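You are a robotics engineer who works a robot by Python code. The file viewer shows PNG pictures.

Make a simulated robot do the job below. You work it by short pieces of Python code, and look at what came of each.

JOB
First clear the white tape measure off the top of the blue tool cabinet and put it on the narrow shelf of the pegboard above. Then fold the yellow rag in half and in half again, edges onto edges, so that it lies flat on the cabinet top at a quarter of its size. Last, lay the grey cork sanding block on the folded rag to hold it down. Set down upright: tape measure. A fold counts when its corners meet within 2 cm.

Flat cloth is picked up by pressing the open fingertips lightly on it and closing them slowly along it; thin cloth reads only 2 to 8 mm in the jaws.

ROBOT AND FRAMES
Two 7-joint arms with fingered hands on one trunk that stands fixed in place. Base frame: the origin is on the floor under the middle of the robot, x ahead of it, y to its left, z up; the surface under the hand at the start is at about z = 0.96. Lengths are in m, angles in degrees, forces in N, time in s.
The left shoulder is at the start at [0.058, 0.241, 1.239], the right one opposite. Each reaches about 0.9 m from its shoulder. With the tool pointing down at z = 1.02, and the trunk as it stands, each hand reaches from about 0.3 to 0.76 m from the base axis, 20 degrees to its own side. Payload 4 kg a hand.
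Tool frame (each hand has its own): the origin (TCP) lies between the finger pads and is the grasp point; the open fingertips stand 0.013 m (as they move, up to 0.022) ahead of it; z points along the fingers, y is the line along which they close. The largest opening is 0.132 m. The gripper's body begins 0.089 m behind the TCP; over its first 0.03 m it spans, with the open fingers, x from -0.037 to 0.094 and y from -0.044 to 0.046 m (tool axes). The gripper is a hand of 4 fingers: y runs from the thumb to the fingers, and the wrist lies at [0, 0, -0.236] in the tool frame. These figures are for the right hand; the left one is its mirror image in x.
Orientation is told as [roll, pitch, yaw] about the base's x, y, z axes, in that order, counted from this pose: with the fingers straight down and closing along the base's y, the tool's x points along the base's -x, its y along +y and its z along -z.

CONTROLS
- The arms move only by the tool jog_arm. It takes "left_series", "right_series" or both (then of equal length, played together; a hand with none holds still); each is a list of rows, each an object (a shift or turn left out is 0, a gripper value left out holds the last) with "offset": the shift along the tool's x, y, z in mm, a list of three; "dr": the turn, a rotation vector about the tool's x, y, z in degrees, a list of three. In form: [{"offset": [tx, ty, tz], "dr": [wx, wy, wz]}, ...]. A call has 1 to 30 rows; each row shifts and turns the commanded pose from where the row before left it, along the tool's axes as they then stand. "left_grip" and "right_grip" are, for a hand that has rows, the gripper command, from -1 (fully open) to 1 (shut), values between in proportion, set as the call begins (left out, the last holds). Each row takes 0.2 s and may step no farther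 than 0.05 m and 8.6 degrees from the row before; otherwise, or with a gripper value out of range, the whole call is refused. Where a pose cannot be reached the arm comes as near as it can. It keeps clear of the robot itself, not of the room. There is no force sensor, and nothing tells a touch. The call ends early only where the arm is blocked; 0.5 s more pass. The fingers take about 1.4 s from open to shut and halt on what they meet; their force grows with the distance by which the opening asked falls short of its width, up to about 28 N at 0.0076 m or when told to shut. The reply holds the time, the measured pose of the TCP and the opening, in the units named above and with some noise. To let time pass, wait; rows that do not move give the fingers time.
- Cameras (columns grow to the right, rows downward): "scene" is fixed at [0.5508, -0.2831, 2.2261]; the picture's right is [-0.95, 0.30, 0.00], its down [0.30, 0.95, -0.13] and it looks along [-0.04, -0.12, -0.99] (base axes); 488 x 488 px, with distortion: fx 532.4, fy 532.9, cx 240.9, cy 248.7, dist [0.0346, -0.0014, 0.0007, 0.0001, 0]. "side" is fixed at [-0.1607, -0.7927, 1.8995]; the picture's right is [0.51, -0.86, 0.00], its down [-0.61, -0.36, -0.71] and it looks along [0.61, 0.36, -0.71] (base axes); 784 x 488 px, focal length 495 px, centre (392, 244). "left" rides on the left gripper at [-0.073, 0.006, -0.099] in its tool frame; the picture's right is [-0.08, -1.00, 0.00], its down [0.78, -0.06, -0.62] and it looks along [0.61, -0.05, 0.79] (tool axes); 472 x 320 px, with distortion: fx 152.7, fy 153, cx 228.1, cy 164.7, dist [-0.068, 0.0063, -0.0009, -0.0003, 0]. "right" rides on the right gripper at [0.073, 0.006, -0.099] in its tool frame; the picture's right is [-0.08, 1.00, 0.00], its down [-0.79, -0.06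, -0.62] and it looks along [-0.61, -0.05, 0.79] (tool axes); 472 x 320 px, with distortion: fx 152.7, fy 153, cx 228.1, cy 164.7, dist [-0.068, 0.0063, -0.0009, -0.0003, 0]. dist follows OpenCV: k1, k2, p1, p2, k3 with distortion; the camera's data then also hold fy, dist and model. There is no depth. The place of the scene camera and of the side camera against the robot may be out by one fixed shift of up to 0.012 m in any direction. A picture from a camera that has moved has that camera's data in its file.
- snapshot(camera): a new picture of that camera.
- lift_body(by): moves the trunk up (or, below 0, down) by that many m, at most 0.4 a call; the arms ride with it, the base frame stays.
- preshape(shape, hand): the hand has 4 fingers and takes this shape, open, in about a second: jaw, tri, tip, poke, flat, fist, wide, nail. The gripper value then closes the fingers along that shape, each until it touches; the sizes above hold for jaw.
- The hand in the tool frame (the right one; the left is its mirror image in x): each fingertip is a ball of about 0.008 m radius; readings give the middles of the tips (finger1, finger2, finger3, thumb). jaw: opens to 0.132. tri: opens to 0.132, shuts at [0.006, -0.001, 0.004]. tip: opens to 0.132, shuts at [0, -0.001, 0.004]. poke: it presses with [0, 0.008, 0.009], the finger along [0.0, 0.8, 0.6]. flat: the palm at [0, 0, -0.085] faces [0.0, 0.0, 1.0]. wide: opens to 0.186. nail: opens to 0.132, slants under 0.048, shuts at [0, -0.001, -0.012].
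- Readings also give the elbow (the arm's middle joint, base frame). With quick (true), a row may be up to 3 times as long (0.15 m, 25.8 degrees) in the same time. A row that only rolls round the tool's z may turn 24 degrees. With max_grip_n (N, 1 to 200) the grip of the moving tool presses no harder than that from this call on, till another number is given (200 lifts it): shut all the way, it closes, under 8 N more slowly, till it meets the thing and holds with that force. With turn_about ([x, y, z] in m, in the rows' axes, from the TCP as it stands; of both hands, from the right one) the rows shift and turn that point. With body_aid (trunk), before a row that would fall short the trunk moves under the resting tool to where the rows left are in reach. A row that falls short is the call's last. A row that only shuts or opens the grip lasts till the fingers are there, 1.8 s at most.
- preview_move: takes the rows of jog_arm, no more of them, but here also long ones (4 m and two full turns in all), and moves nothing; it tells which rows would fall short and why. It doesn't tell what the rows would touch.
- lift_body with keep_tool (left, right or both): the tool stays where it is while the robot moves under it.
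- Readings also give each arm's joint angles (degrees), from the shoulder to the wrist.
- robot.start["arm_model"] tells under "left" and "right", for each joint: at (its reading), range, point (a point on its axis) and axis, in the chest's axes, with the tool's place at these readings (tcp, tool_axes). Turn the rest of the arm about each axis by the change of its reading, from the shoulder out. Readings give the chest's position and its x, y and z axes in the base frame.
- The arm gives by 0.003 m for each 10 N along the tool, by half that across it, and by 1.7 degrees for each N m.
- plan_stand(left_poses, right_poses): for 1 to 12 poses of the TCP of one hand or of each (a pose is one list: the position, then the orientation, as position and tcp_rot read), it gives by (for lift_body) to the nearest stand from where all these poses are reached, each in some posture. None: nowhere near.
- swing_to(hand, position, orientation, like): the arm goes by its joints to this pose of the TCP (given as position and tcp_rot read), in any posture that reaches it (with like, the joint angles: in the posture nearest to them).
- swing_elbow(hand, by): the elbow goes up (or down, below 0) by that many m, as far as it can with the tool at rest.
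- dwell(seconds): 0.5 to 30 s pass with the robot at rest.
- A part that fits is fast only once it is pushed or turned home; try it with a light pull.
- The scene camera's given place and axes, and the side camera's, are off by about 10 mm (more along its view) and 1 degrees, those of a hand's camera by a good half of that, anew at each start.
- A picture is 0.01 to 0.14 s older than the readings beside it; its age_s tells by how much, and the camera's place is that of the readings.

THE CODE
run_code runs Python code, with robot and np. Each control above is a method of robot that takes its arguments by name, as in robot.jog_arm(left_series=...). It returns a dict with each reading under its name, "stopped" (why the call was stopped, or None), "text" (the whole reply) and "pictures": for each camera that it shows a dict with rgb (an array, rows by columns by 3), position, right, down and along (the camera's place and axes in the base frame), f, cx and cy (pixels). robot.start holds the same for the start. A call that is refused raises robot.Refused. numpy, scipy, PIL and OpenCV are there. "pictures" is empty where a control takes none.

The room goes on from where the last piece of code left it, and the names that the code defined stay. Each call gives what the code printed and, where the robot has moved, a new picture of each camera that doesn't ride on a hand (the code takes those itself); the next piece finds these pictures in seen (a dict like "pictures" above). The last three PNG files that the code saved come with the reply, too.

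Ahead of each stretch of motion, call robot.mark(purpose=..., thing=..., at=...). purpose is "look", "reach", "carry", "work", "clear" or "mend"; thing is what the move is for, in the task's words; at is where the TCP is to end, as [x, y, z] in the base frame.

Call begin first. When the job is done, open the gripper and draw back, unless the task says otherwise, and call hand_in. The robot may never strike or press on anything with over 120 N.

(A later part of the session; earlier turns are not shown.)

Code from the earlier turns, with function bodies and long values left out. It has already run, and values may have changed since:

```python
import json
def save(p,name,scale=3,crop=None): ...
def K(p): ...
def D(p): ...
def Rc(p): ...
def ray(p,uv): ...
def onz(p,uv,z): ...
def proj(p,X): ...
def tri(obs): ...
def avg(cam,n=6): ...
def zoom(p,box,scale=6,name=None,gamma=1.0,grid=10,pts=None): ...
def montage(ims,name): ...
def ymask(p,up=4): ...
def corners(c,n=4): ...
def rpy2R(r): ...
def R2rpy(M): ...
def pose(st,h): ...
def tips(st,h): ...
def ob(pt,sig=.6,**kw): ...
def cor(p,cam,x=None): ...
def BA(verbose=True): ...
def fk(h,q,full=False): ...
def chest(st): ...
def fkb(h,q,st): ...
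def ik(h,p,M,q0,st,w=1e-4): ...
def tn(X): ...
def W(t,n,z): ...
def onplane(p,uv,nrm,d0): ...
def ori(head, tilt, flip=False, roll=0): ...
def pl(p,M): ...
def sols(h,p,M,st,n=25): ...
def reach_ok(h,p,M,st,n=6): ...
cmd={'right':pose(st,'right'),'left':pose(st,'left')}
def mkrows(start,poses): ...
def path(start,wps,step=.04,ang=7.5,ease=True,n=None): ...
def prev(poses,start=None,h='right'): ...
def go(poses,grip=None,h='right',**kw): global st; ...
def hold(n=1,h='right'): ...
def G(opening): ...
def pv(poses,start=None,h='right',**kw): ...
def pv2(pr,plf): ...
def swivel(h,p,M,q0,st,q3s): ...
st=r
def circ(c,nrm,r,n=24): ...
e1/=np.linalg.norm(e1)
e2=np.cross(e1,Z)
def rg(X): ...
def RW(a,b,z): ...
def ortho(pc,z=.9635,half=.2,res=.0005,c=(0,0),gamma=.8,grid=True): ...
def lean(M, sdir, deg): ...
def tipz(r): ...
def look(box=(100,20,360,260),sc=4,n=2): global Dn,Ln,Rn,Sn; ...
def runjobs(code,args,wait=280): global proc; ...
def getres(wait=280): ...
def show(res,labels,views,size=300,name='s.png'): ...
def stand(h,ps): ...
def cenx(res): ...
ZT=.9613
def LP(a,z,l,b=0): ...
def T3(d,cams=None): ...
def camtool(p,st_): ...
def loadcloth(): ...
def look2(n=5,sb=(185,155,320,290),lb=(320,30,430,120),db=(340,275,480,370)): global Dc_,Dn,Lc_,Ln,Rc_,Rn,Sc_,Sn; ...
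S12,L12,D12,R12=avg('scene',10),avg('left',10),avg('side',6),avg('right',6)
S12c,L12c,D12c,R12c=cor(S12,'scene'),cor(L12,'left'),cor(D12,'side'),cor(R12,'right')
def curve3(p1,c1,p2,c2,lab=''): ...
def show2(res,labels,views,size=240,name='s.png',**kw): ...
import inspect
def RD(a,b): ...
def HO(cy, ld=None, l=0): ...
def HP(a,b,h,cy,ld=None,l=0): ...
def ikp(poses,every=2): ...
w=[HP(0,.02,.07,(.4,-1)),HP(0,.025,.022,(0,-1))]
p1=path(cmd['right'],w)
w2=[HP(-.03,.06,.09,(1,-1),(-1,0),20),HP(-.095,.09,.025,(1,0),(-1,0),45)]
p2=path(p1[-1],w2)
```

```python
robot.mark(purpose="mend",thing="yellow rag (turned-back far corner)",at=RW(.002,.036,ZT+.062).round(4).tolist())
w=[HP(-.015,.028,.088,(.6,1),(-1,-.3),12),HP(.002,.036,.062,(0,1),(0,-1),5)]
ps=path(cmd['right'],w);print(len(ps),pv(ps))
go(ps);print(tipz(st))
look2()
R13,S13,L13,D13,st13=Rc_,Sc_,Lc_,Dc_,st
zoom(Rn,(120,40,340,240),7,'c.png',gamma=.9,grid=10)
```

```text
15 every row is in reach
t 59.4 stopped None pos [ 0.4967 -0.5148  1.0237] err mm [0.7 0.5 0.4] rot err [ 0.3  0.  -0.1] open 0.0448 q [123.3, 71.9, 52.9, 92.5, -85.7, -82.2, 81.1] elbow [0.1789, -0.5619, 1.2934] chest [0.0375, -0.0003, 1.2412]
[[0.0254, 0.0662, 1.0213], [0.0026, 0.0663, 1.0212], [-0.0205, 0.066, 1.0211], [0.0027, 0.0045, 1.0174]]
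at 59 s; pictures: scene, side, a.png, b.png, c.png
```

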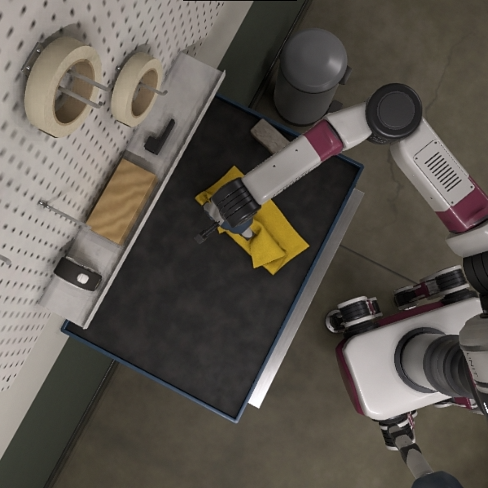

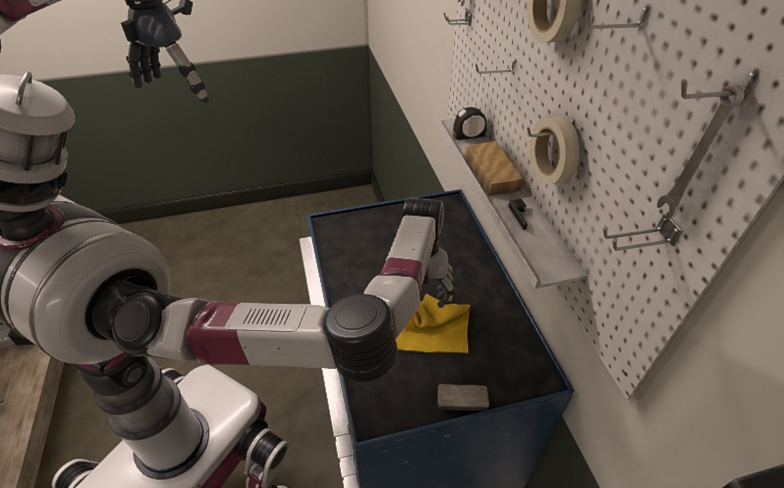

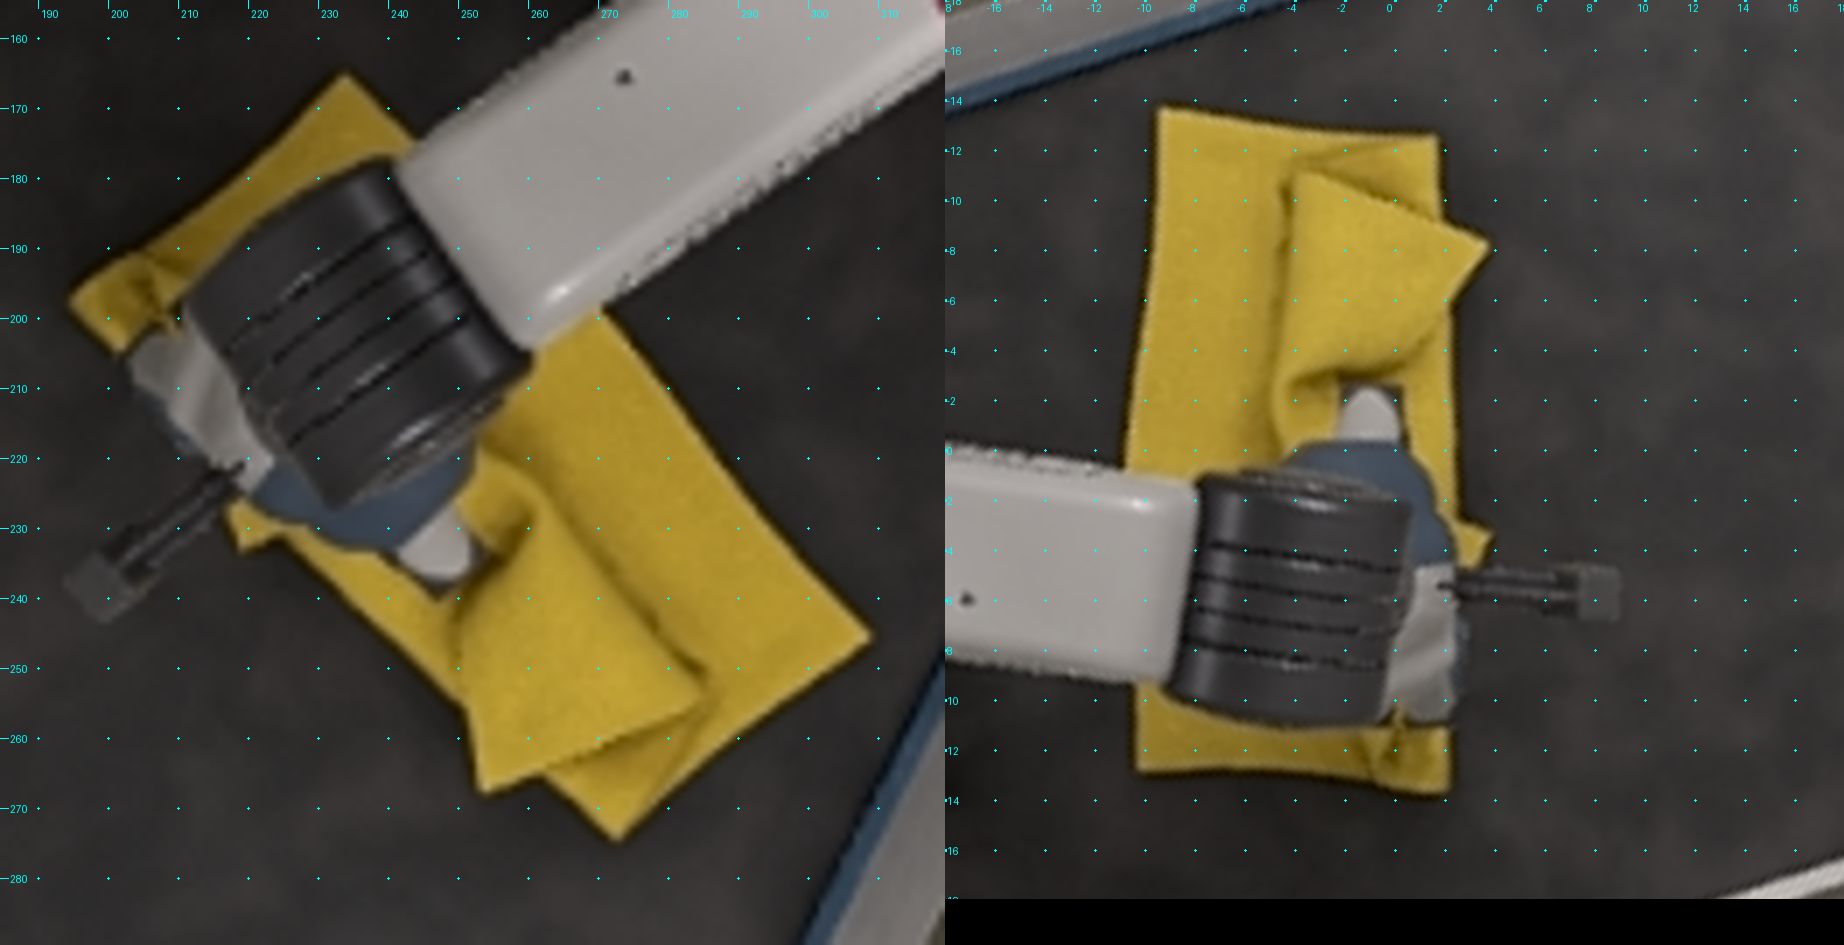

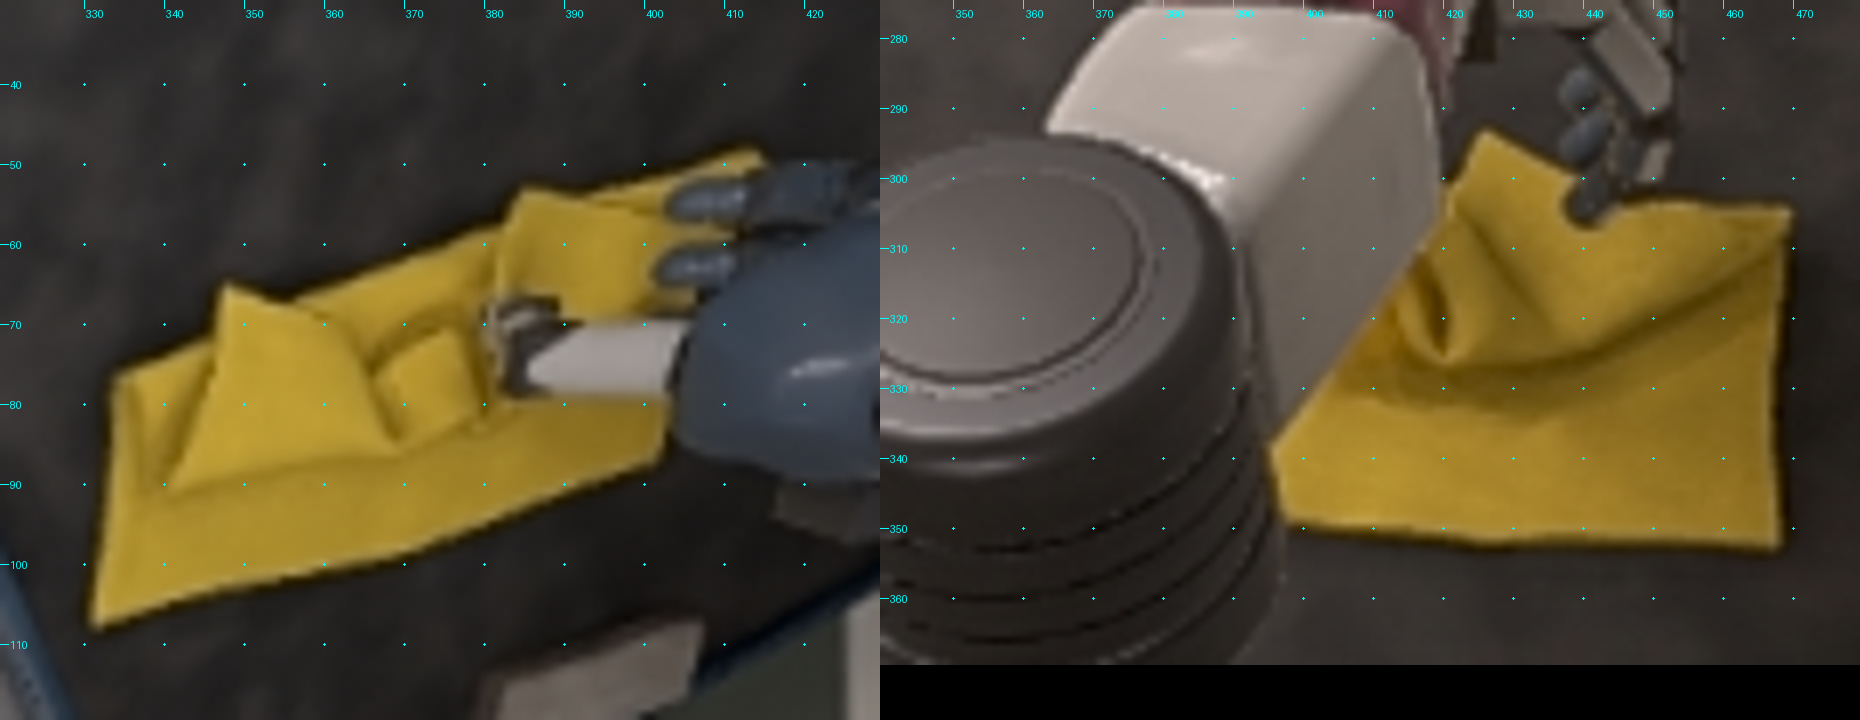

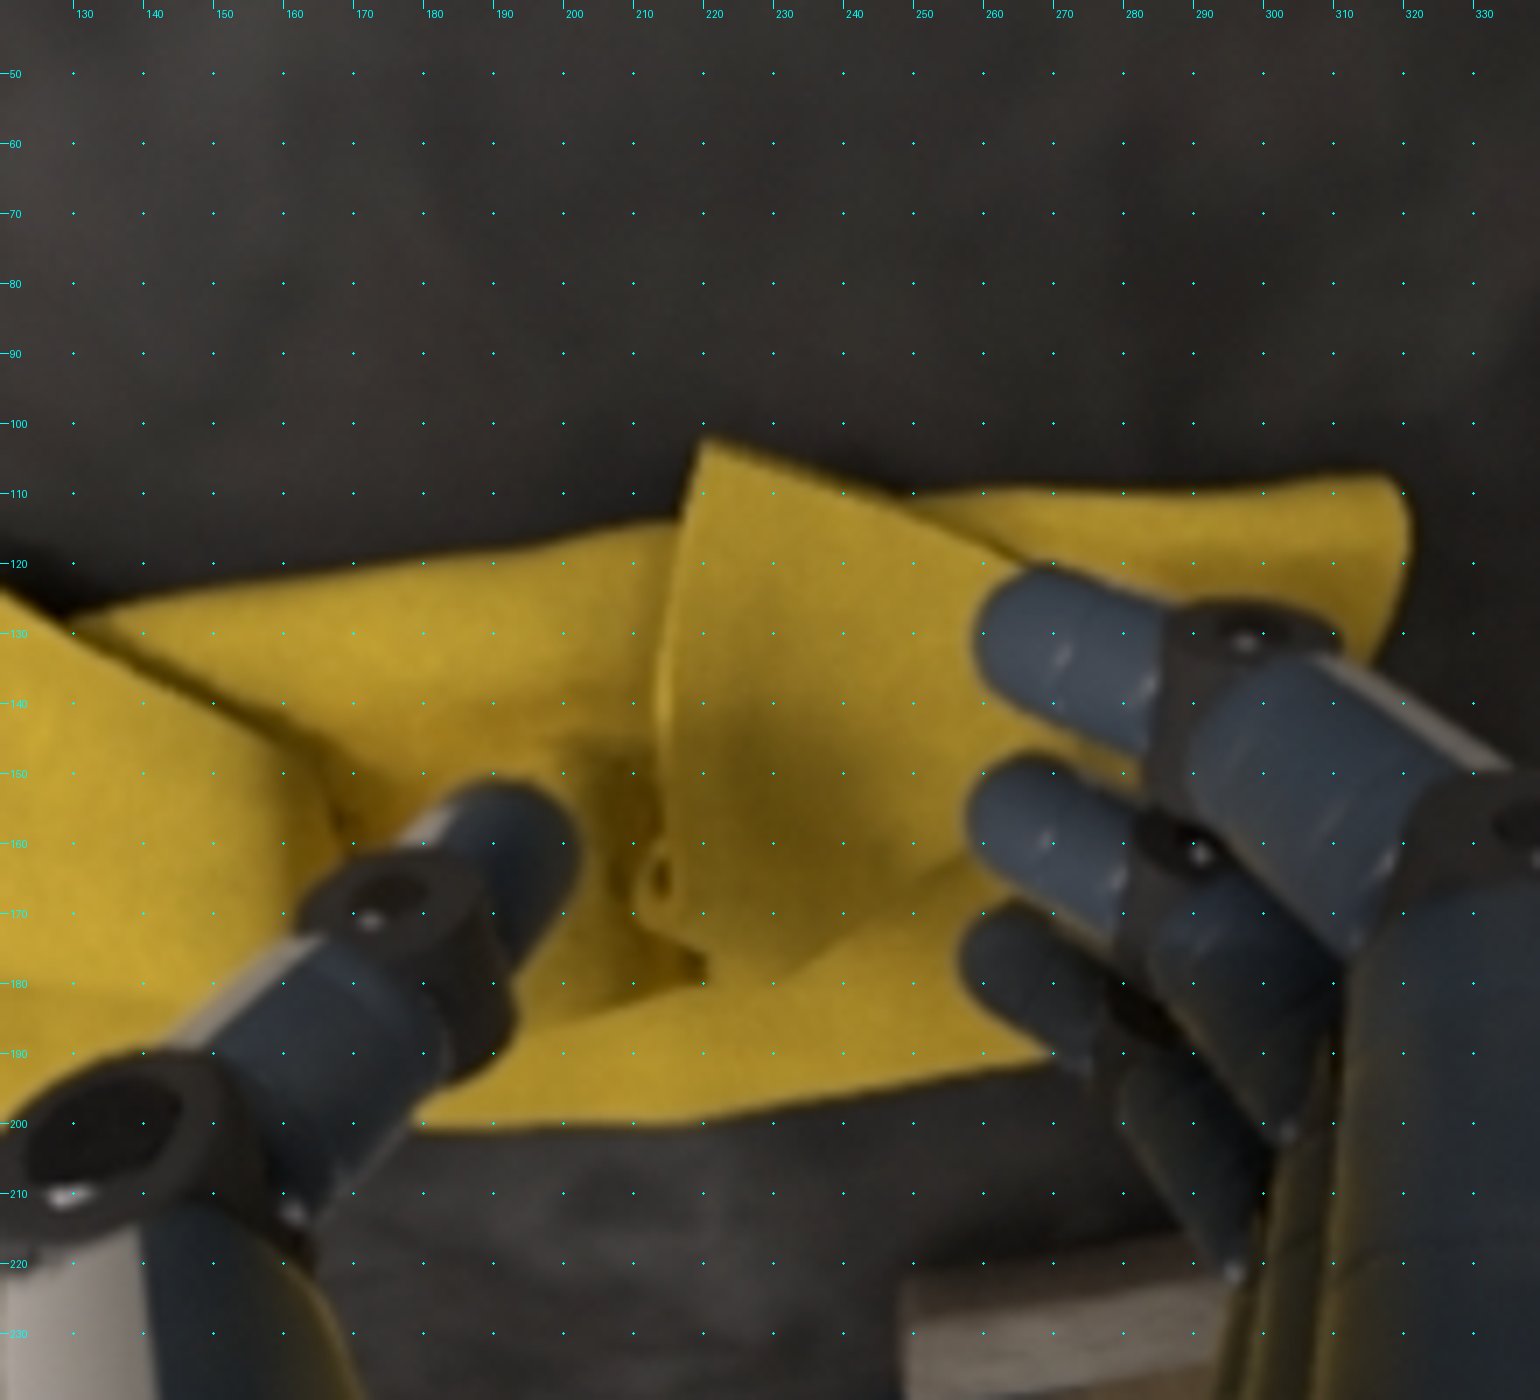

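```python
edgeR=[(220,102.5),(218,110),(216,118),(214.5,128),(214,138),(214.5,148),(215,156),(215.5,163)]
# same edge in the earlier hand picture
edge12=[(253,130),(247,128.5),(240,129),(235,130),(232,134),(229.5,138),(226,137),(221,133)]
curve3(R13,edgeR,R12c,edge12,'edge R13/R12')
edgeL=[(385,52.5),(383.3,56),(382,60),(381.8,64),(383,68),(385.5,72),(387,75)]
curve3(R13,edgeR,L12c,edgeL,'edge R13/L12')
for nm,uv in dict(fold1=(190,118),fold2=(160,123),fold3=(280,110),F2=(319,108)).items():
    print(nm,[ (rg(onz(R13,uv,ZT+h))-[0,0,ZT]).round(4).tolist() for h in (.004,.008)])
for nm,uv in dict(tongue=(202,146),valley=(232,160),crease=(232,179),crease2=(257,163)).items():
    print(nm,[ (rg(onz(R13,uv,ZT+h))-[0,0,ZT]).round(4).tolist() for h in (.012,.02,.03)])
print(proj(R13,tips(st,'right')))
print('AE',[(rg(onz(R13,uv,ZT+.003))-[0,0,ZT]).round(4).tolist() for uv in [(180,201),(215,200),(265,190.5)]])
zoom(Dn,(400,280,480,360),12,'a.png',gamma=.8)
zoom(R12,(170,60,270,200),9,'b.png',gamma=.8);
```

```text
edge R13/R12
[[ 0.0368  0.0308  0.0213  2.1635]
 [ 0.0322  0.0283  0.0268  1.6231]
 [ 0.0272  0.0258  0.0322  0.9641]
 [ 0.0167  0.0232  0.0287  0.0539]
 [ 0.0059  0.0214  0.0273  0.0992]
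 [-0.0039  0.0206  0.0297  0.151 ]
 [-0.0101  0.0202  0.0347  0.0834]
 [-0.0224  0.0193  0.0297  0.0626]]
edge R13/L12
[[ 0.0357  0.0308  0.0173  0.0326]
 [ 0.0291  0.0283  0.0173  0.0652]
 [ 0.0221  0.0255  0.0183  0.0488]
 [ 0.0136  0.023   0.0218  0.0652]
 [ 0.0056  0.0214  0.0268  0.0317]
 [-0.0021  0.0208  0.0327  0.0141]
 [-0.007   0.0205  0.0392  0.0738]
 [-0.0113  0.0203  0.0446  0.0909]]
fold1 [[0.0198, -0.0015, 0.004], [0.0212, -0.0007, 0.008]]
fold2 [[0.0183, -0.0335, 0.004], [0.0197, -0.0319, 0.008]]
fold3 [[0.0186, 0.0938, 0.004], [0.02, 0.0921, 0.008]]
F2 [[0.0172, 0.1386, 0.004], [0.0186, 0.1357, 0.008]]
tongue [[-0.0102, 0.0062, 0.012], [-0.0056, 0.0074, 0.02], [0.0001, 0.0089, 0.03]]
valley [[-0.034, 0.0383, 0.012], [-0.0281, 0.0378, 0.02], [-0.0207, 0.0371, 0.03]]
crease [[-0.0651, 0.0365, 0.012], [-0.0576, 0.0361, 0.02], [-0.0481, 0.0355, 0.03]]
crease2 [[-0.0429, 0.0694, 0.012], [-0.0366, 0.0671, 0.02], [-0.0286, 0.0644, 0.03]]
[[272.22078594 128.73185433]
 [269.62500688 154.39558017]
 [266.87771198 175.31316739]
 [194.83494147 160.06606406]]
AE [[-0.1075, -0.0462, 0.003], [-0.1145, 0.0076, 0.003], [-0.1064, 0.0872, 0.003]]
at 59 s; pictures: a.png, b.png
```

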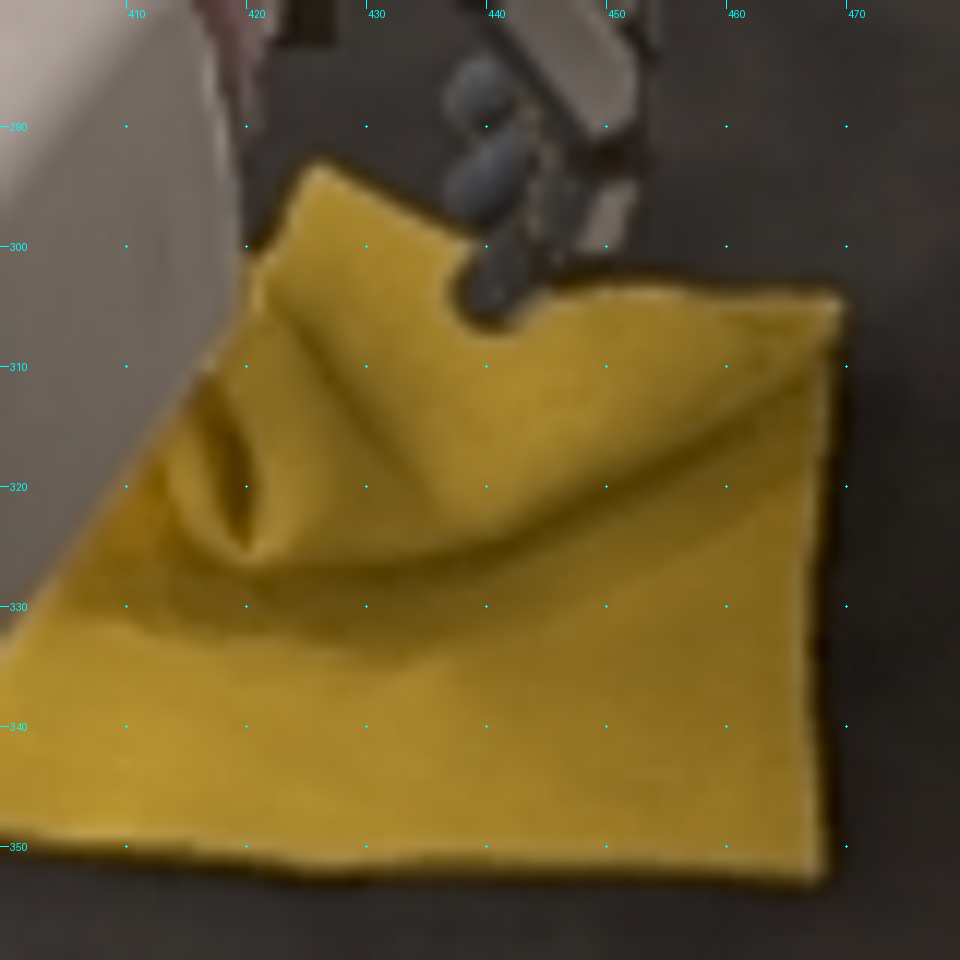

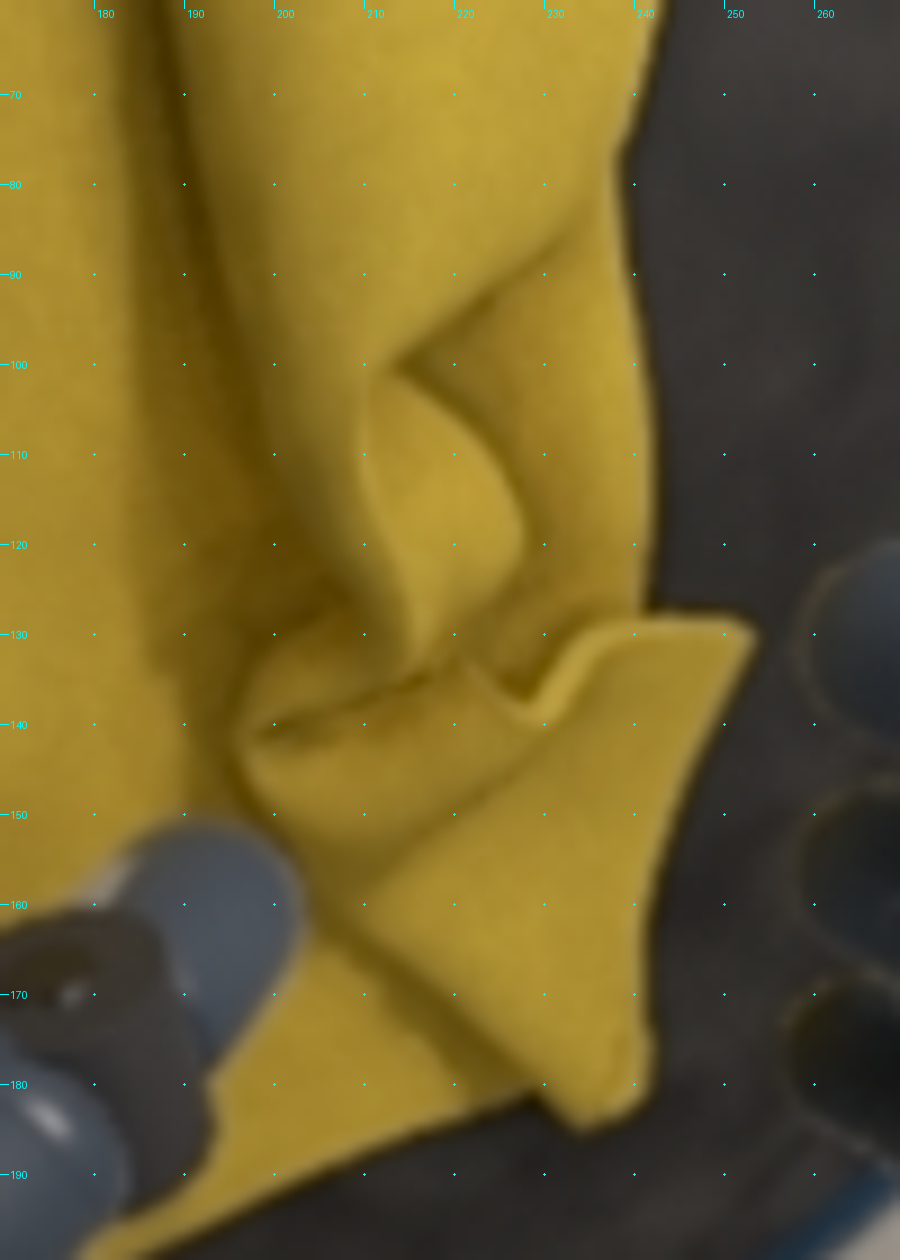

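```python
robot.mark(purpose="mend",thing="yellow rag (turned-back far corner)",at=RW(0,.028,ZT+.0275).round(4).tolist())
ps=path(cmd['right'],[HP(0,.028,.0275,(0,1),(0,-1),4)],step=.014);print(len(ps))
go(ps,grip=G(.028));print((np.array(tipz(st))-[0,0,ZT]).round(4))
look2()
zoom(Rn,(120,40,340,240),7,'c.png',gamma=.9,grid=10);
```

```text
5
t 60.8 stopped None pos [ 0.4898 -0.508   0.9891] err mm [-0.9  1.1  0.3] rot err [-0.3 -0.   0. ] open 0.0272 q [120.6, 72.3, 50.8, 94.2, -86.5, -77.6, 82.5] elbow [0.1748, -0.5603, 1.2878] chest [0.0374, -0.0002, 1.2412]
[[ 0.0232  0.0492  0.0243]
 [ 0.0002  0.0481  0.0239]
 [-0.0238  0.0485  0.0239]
 [-0.0007  0.0039  0.022 ]]
at 61 s; pictures: scene, side, a.png, b.png, c.png
```

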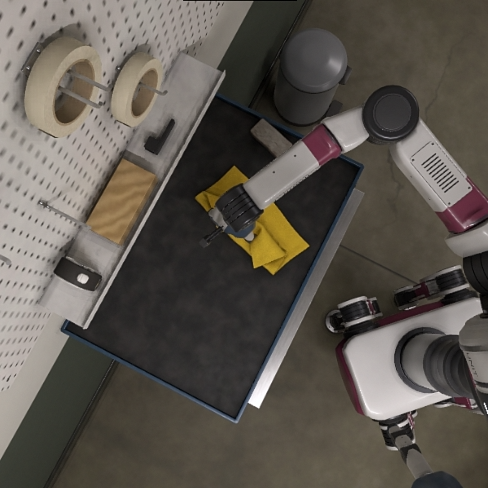

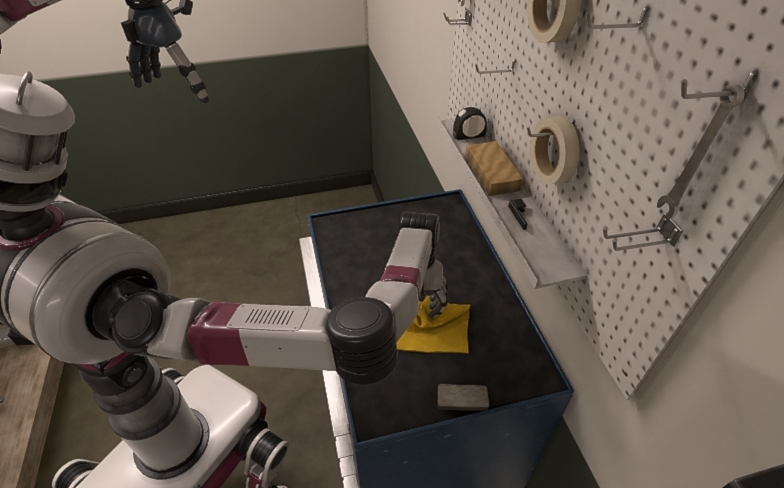

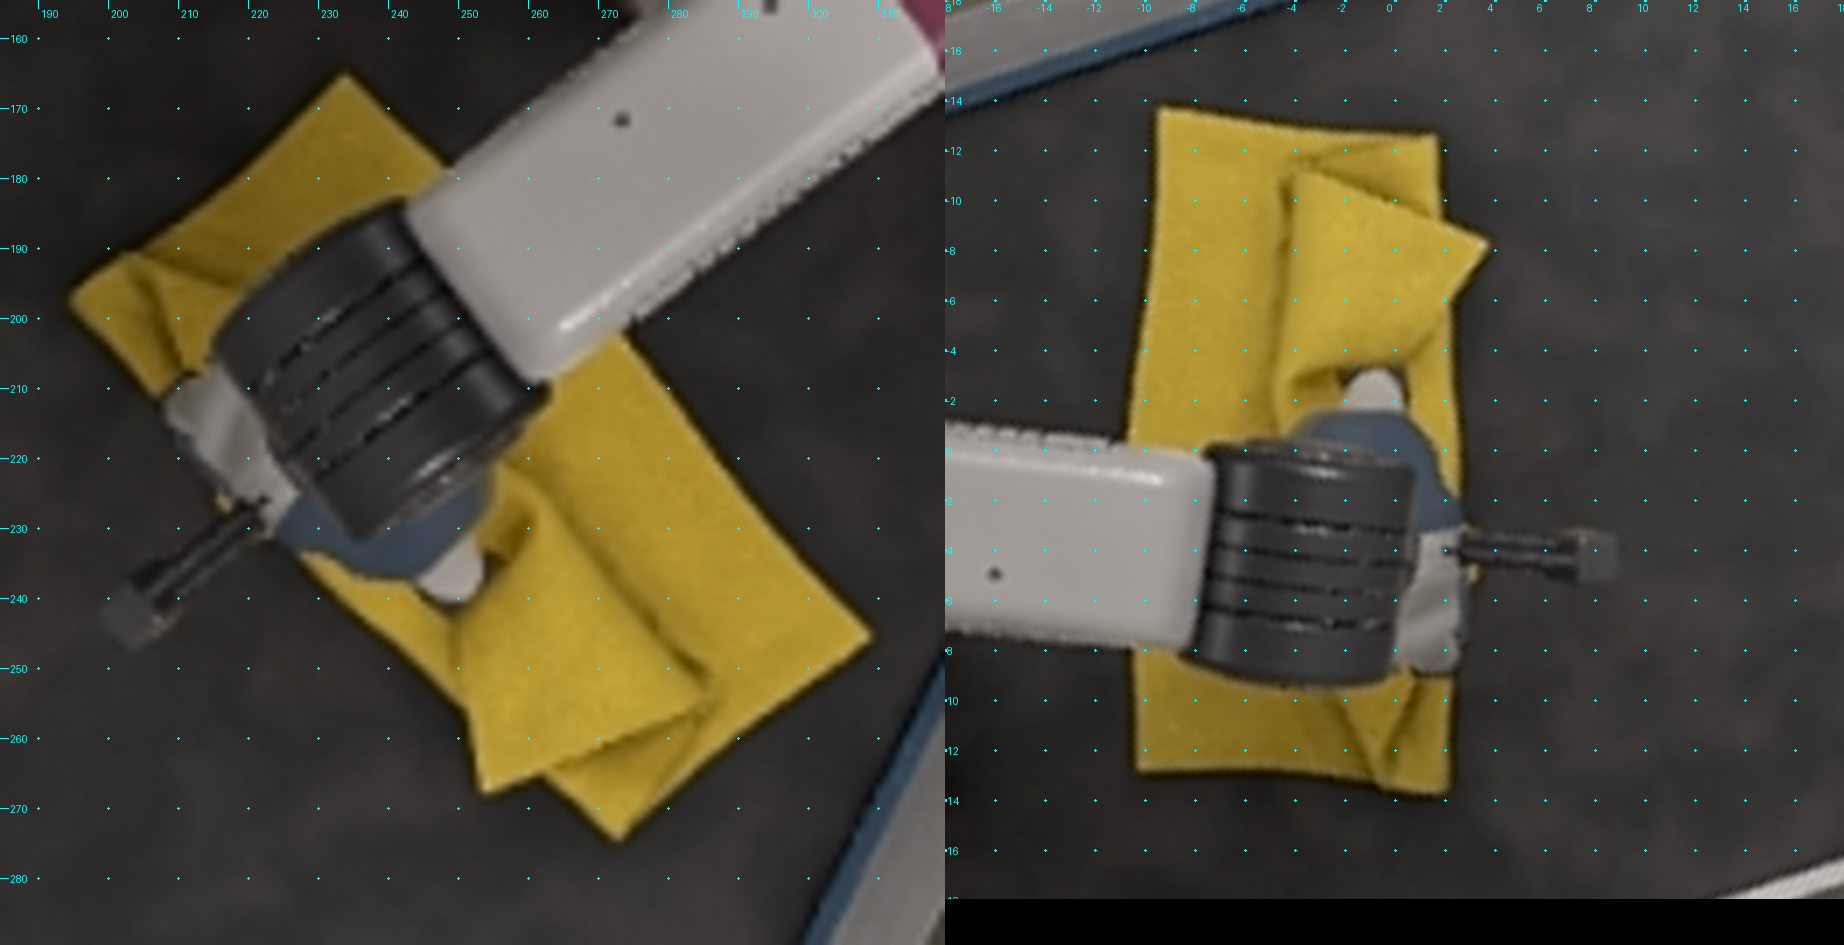

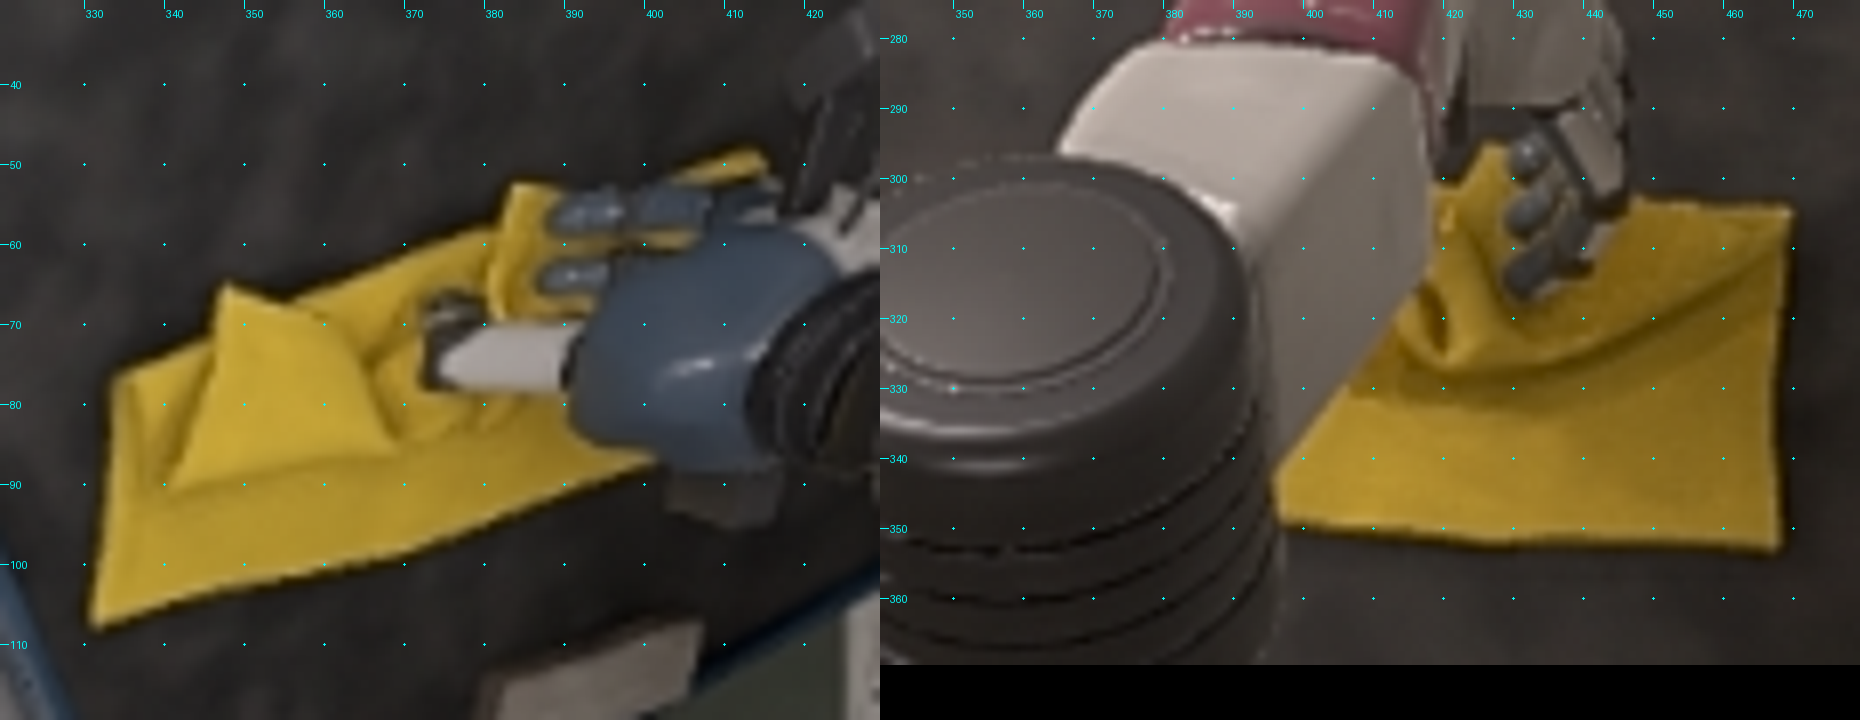

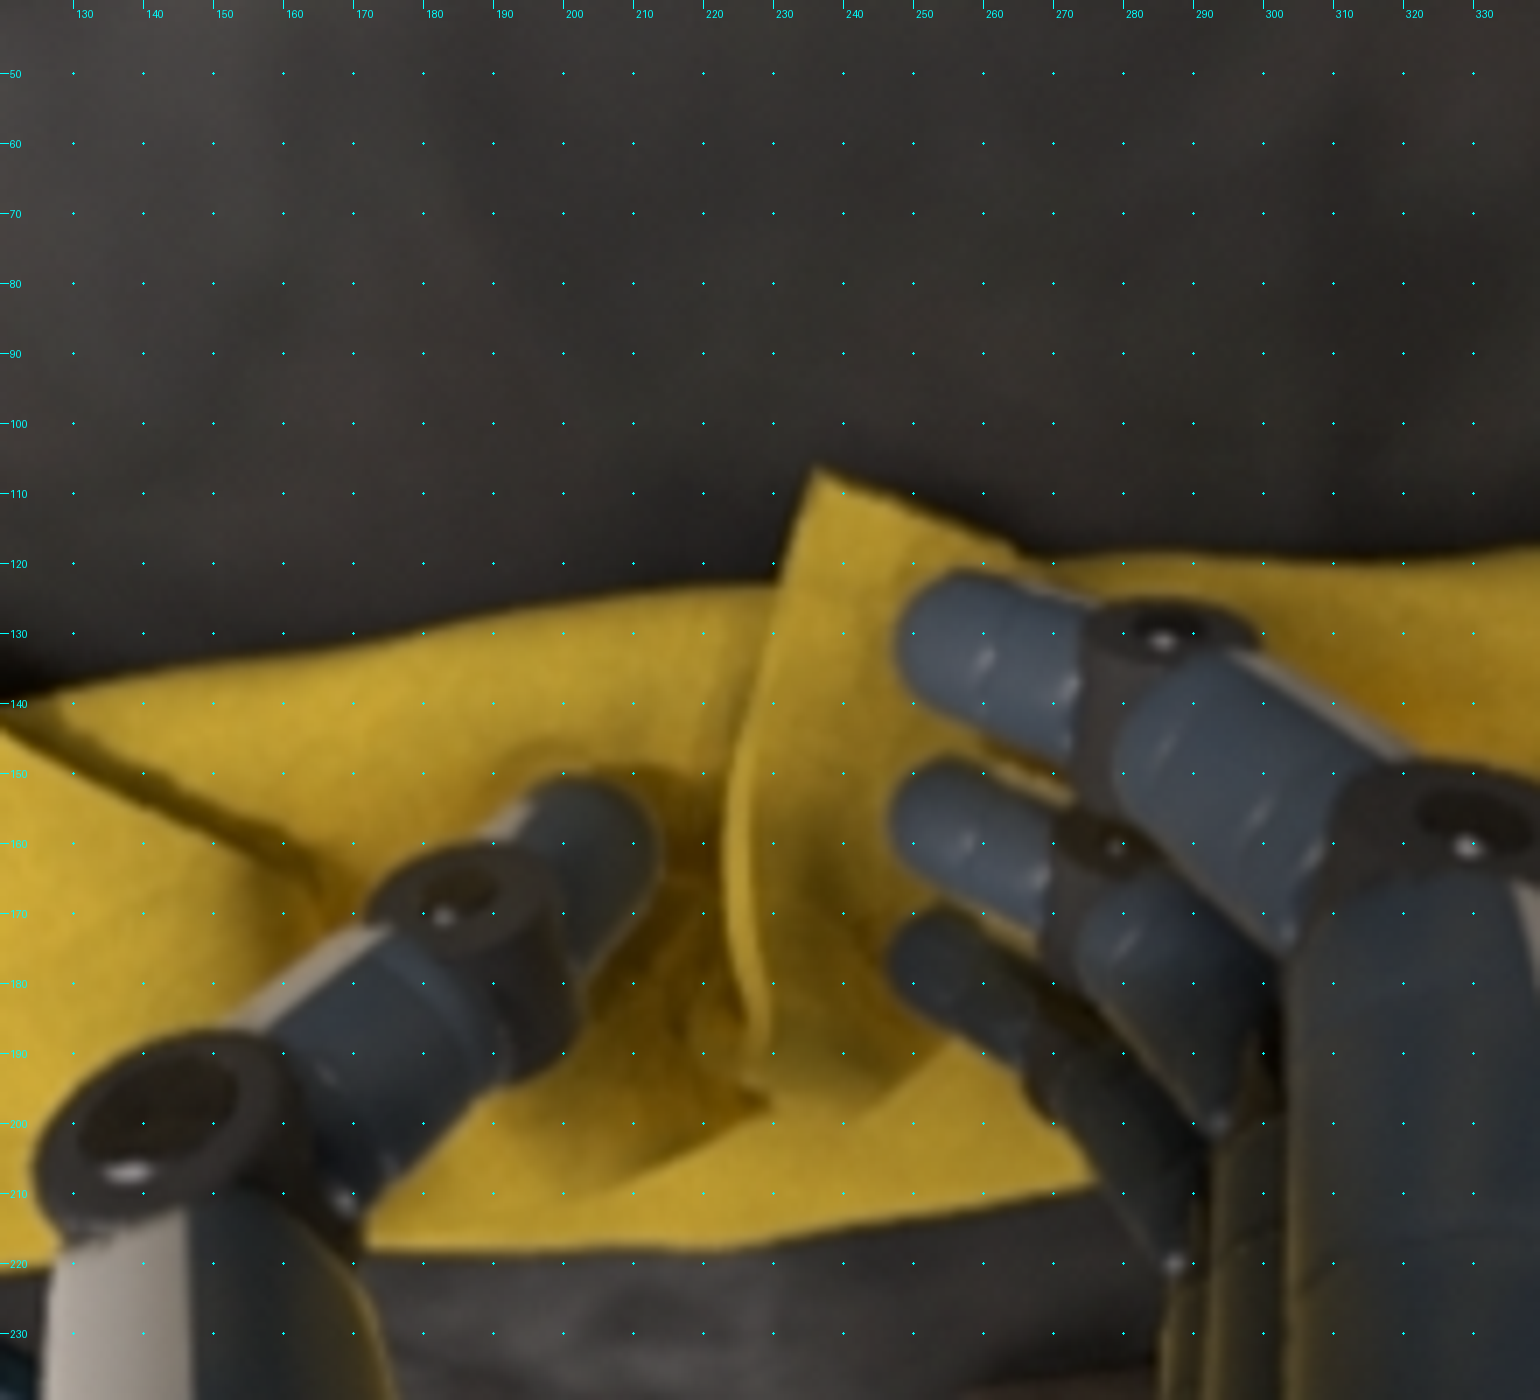

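```python
robot.mark(purpose="mend",thing="yellow rag (turned-back far corner)",at=RW(0,.026,ZT+.0255).round(4).tolist())
p1=HP(0,.026,.0255,(0,1),(0,-1),2)
go([p1,p1,p1,p1,p1],grip=G(.0005),max_grip_n=7);print((np.array(tipz(st))-[0,0,ZT]).round(4))
look2()
zoom(Rn,(120,40,340,240),7,'c.png',gamma=.9,grid=10);
```

```text
t 62.3 stopped None pos [ 0.488  -0.5068  0.9875] err mm [-1.8  0.5  0.7] rot err [-0.2  0.   0.1] open 0.0 q [118.4, 72.4, 53.3, 92.7, -84.7, -78.4, 80.9] elbow [0.1761, -0.5596, 1.2817] chest [0.0375, -0.0002, 1.2408]
[[ 0.0221  0.0268  0.0218]
 [-0.001   0.032   0.0189]
 [-0.0249  0.0268  0.0214]
 [-0.0011  0.0136  0.0206]]
at 62 s; pictures: scene, side, a.png, b.png, c.png
```

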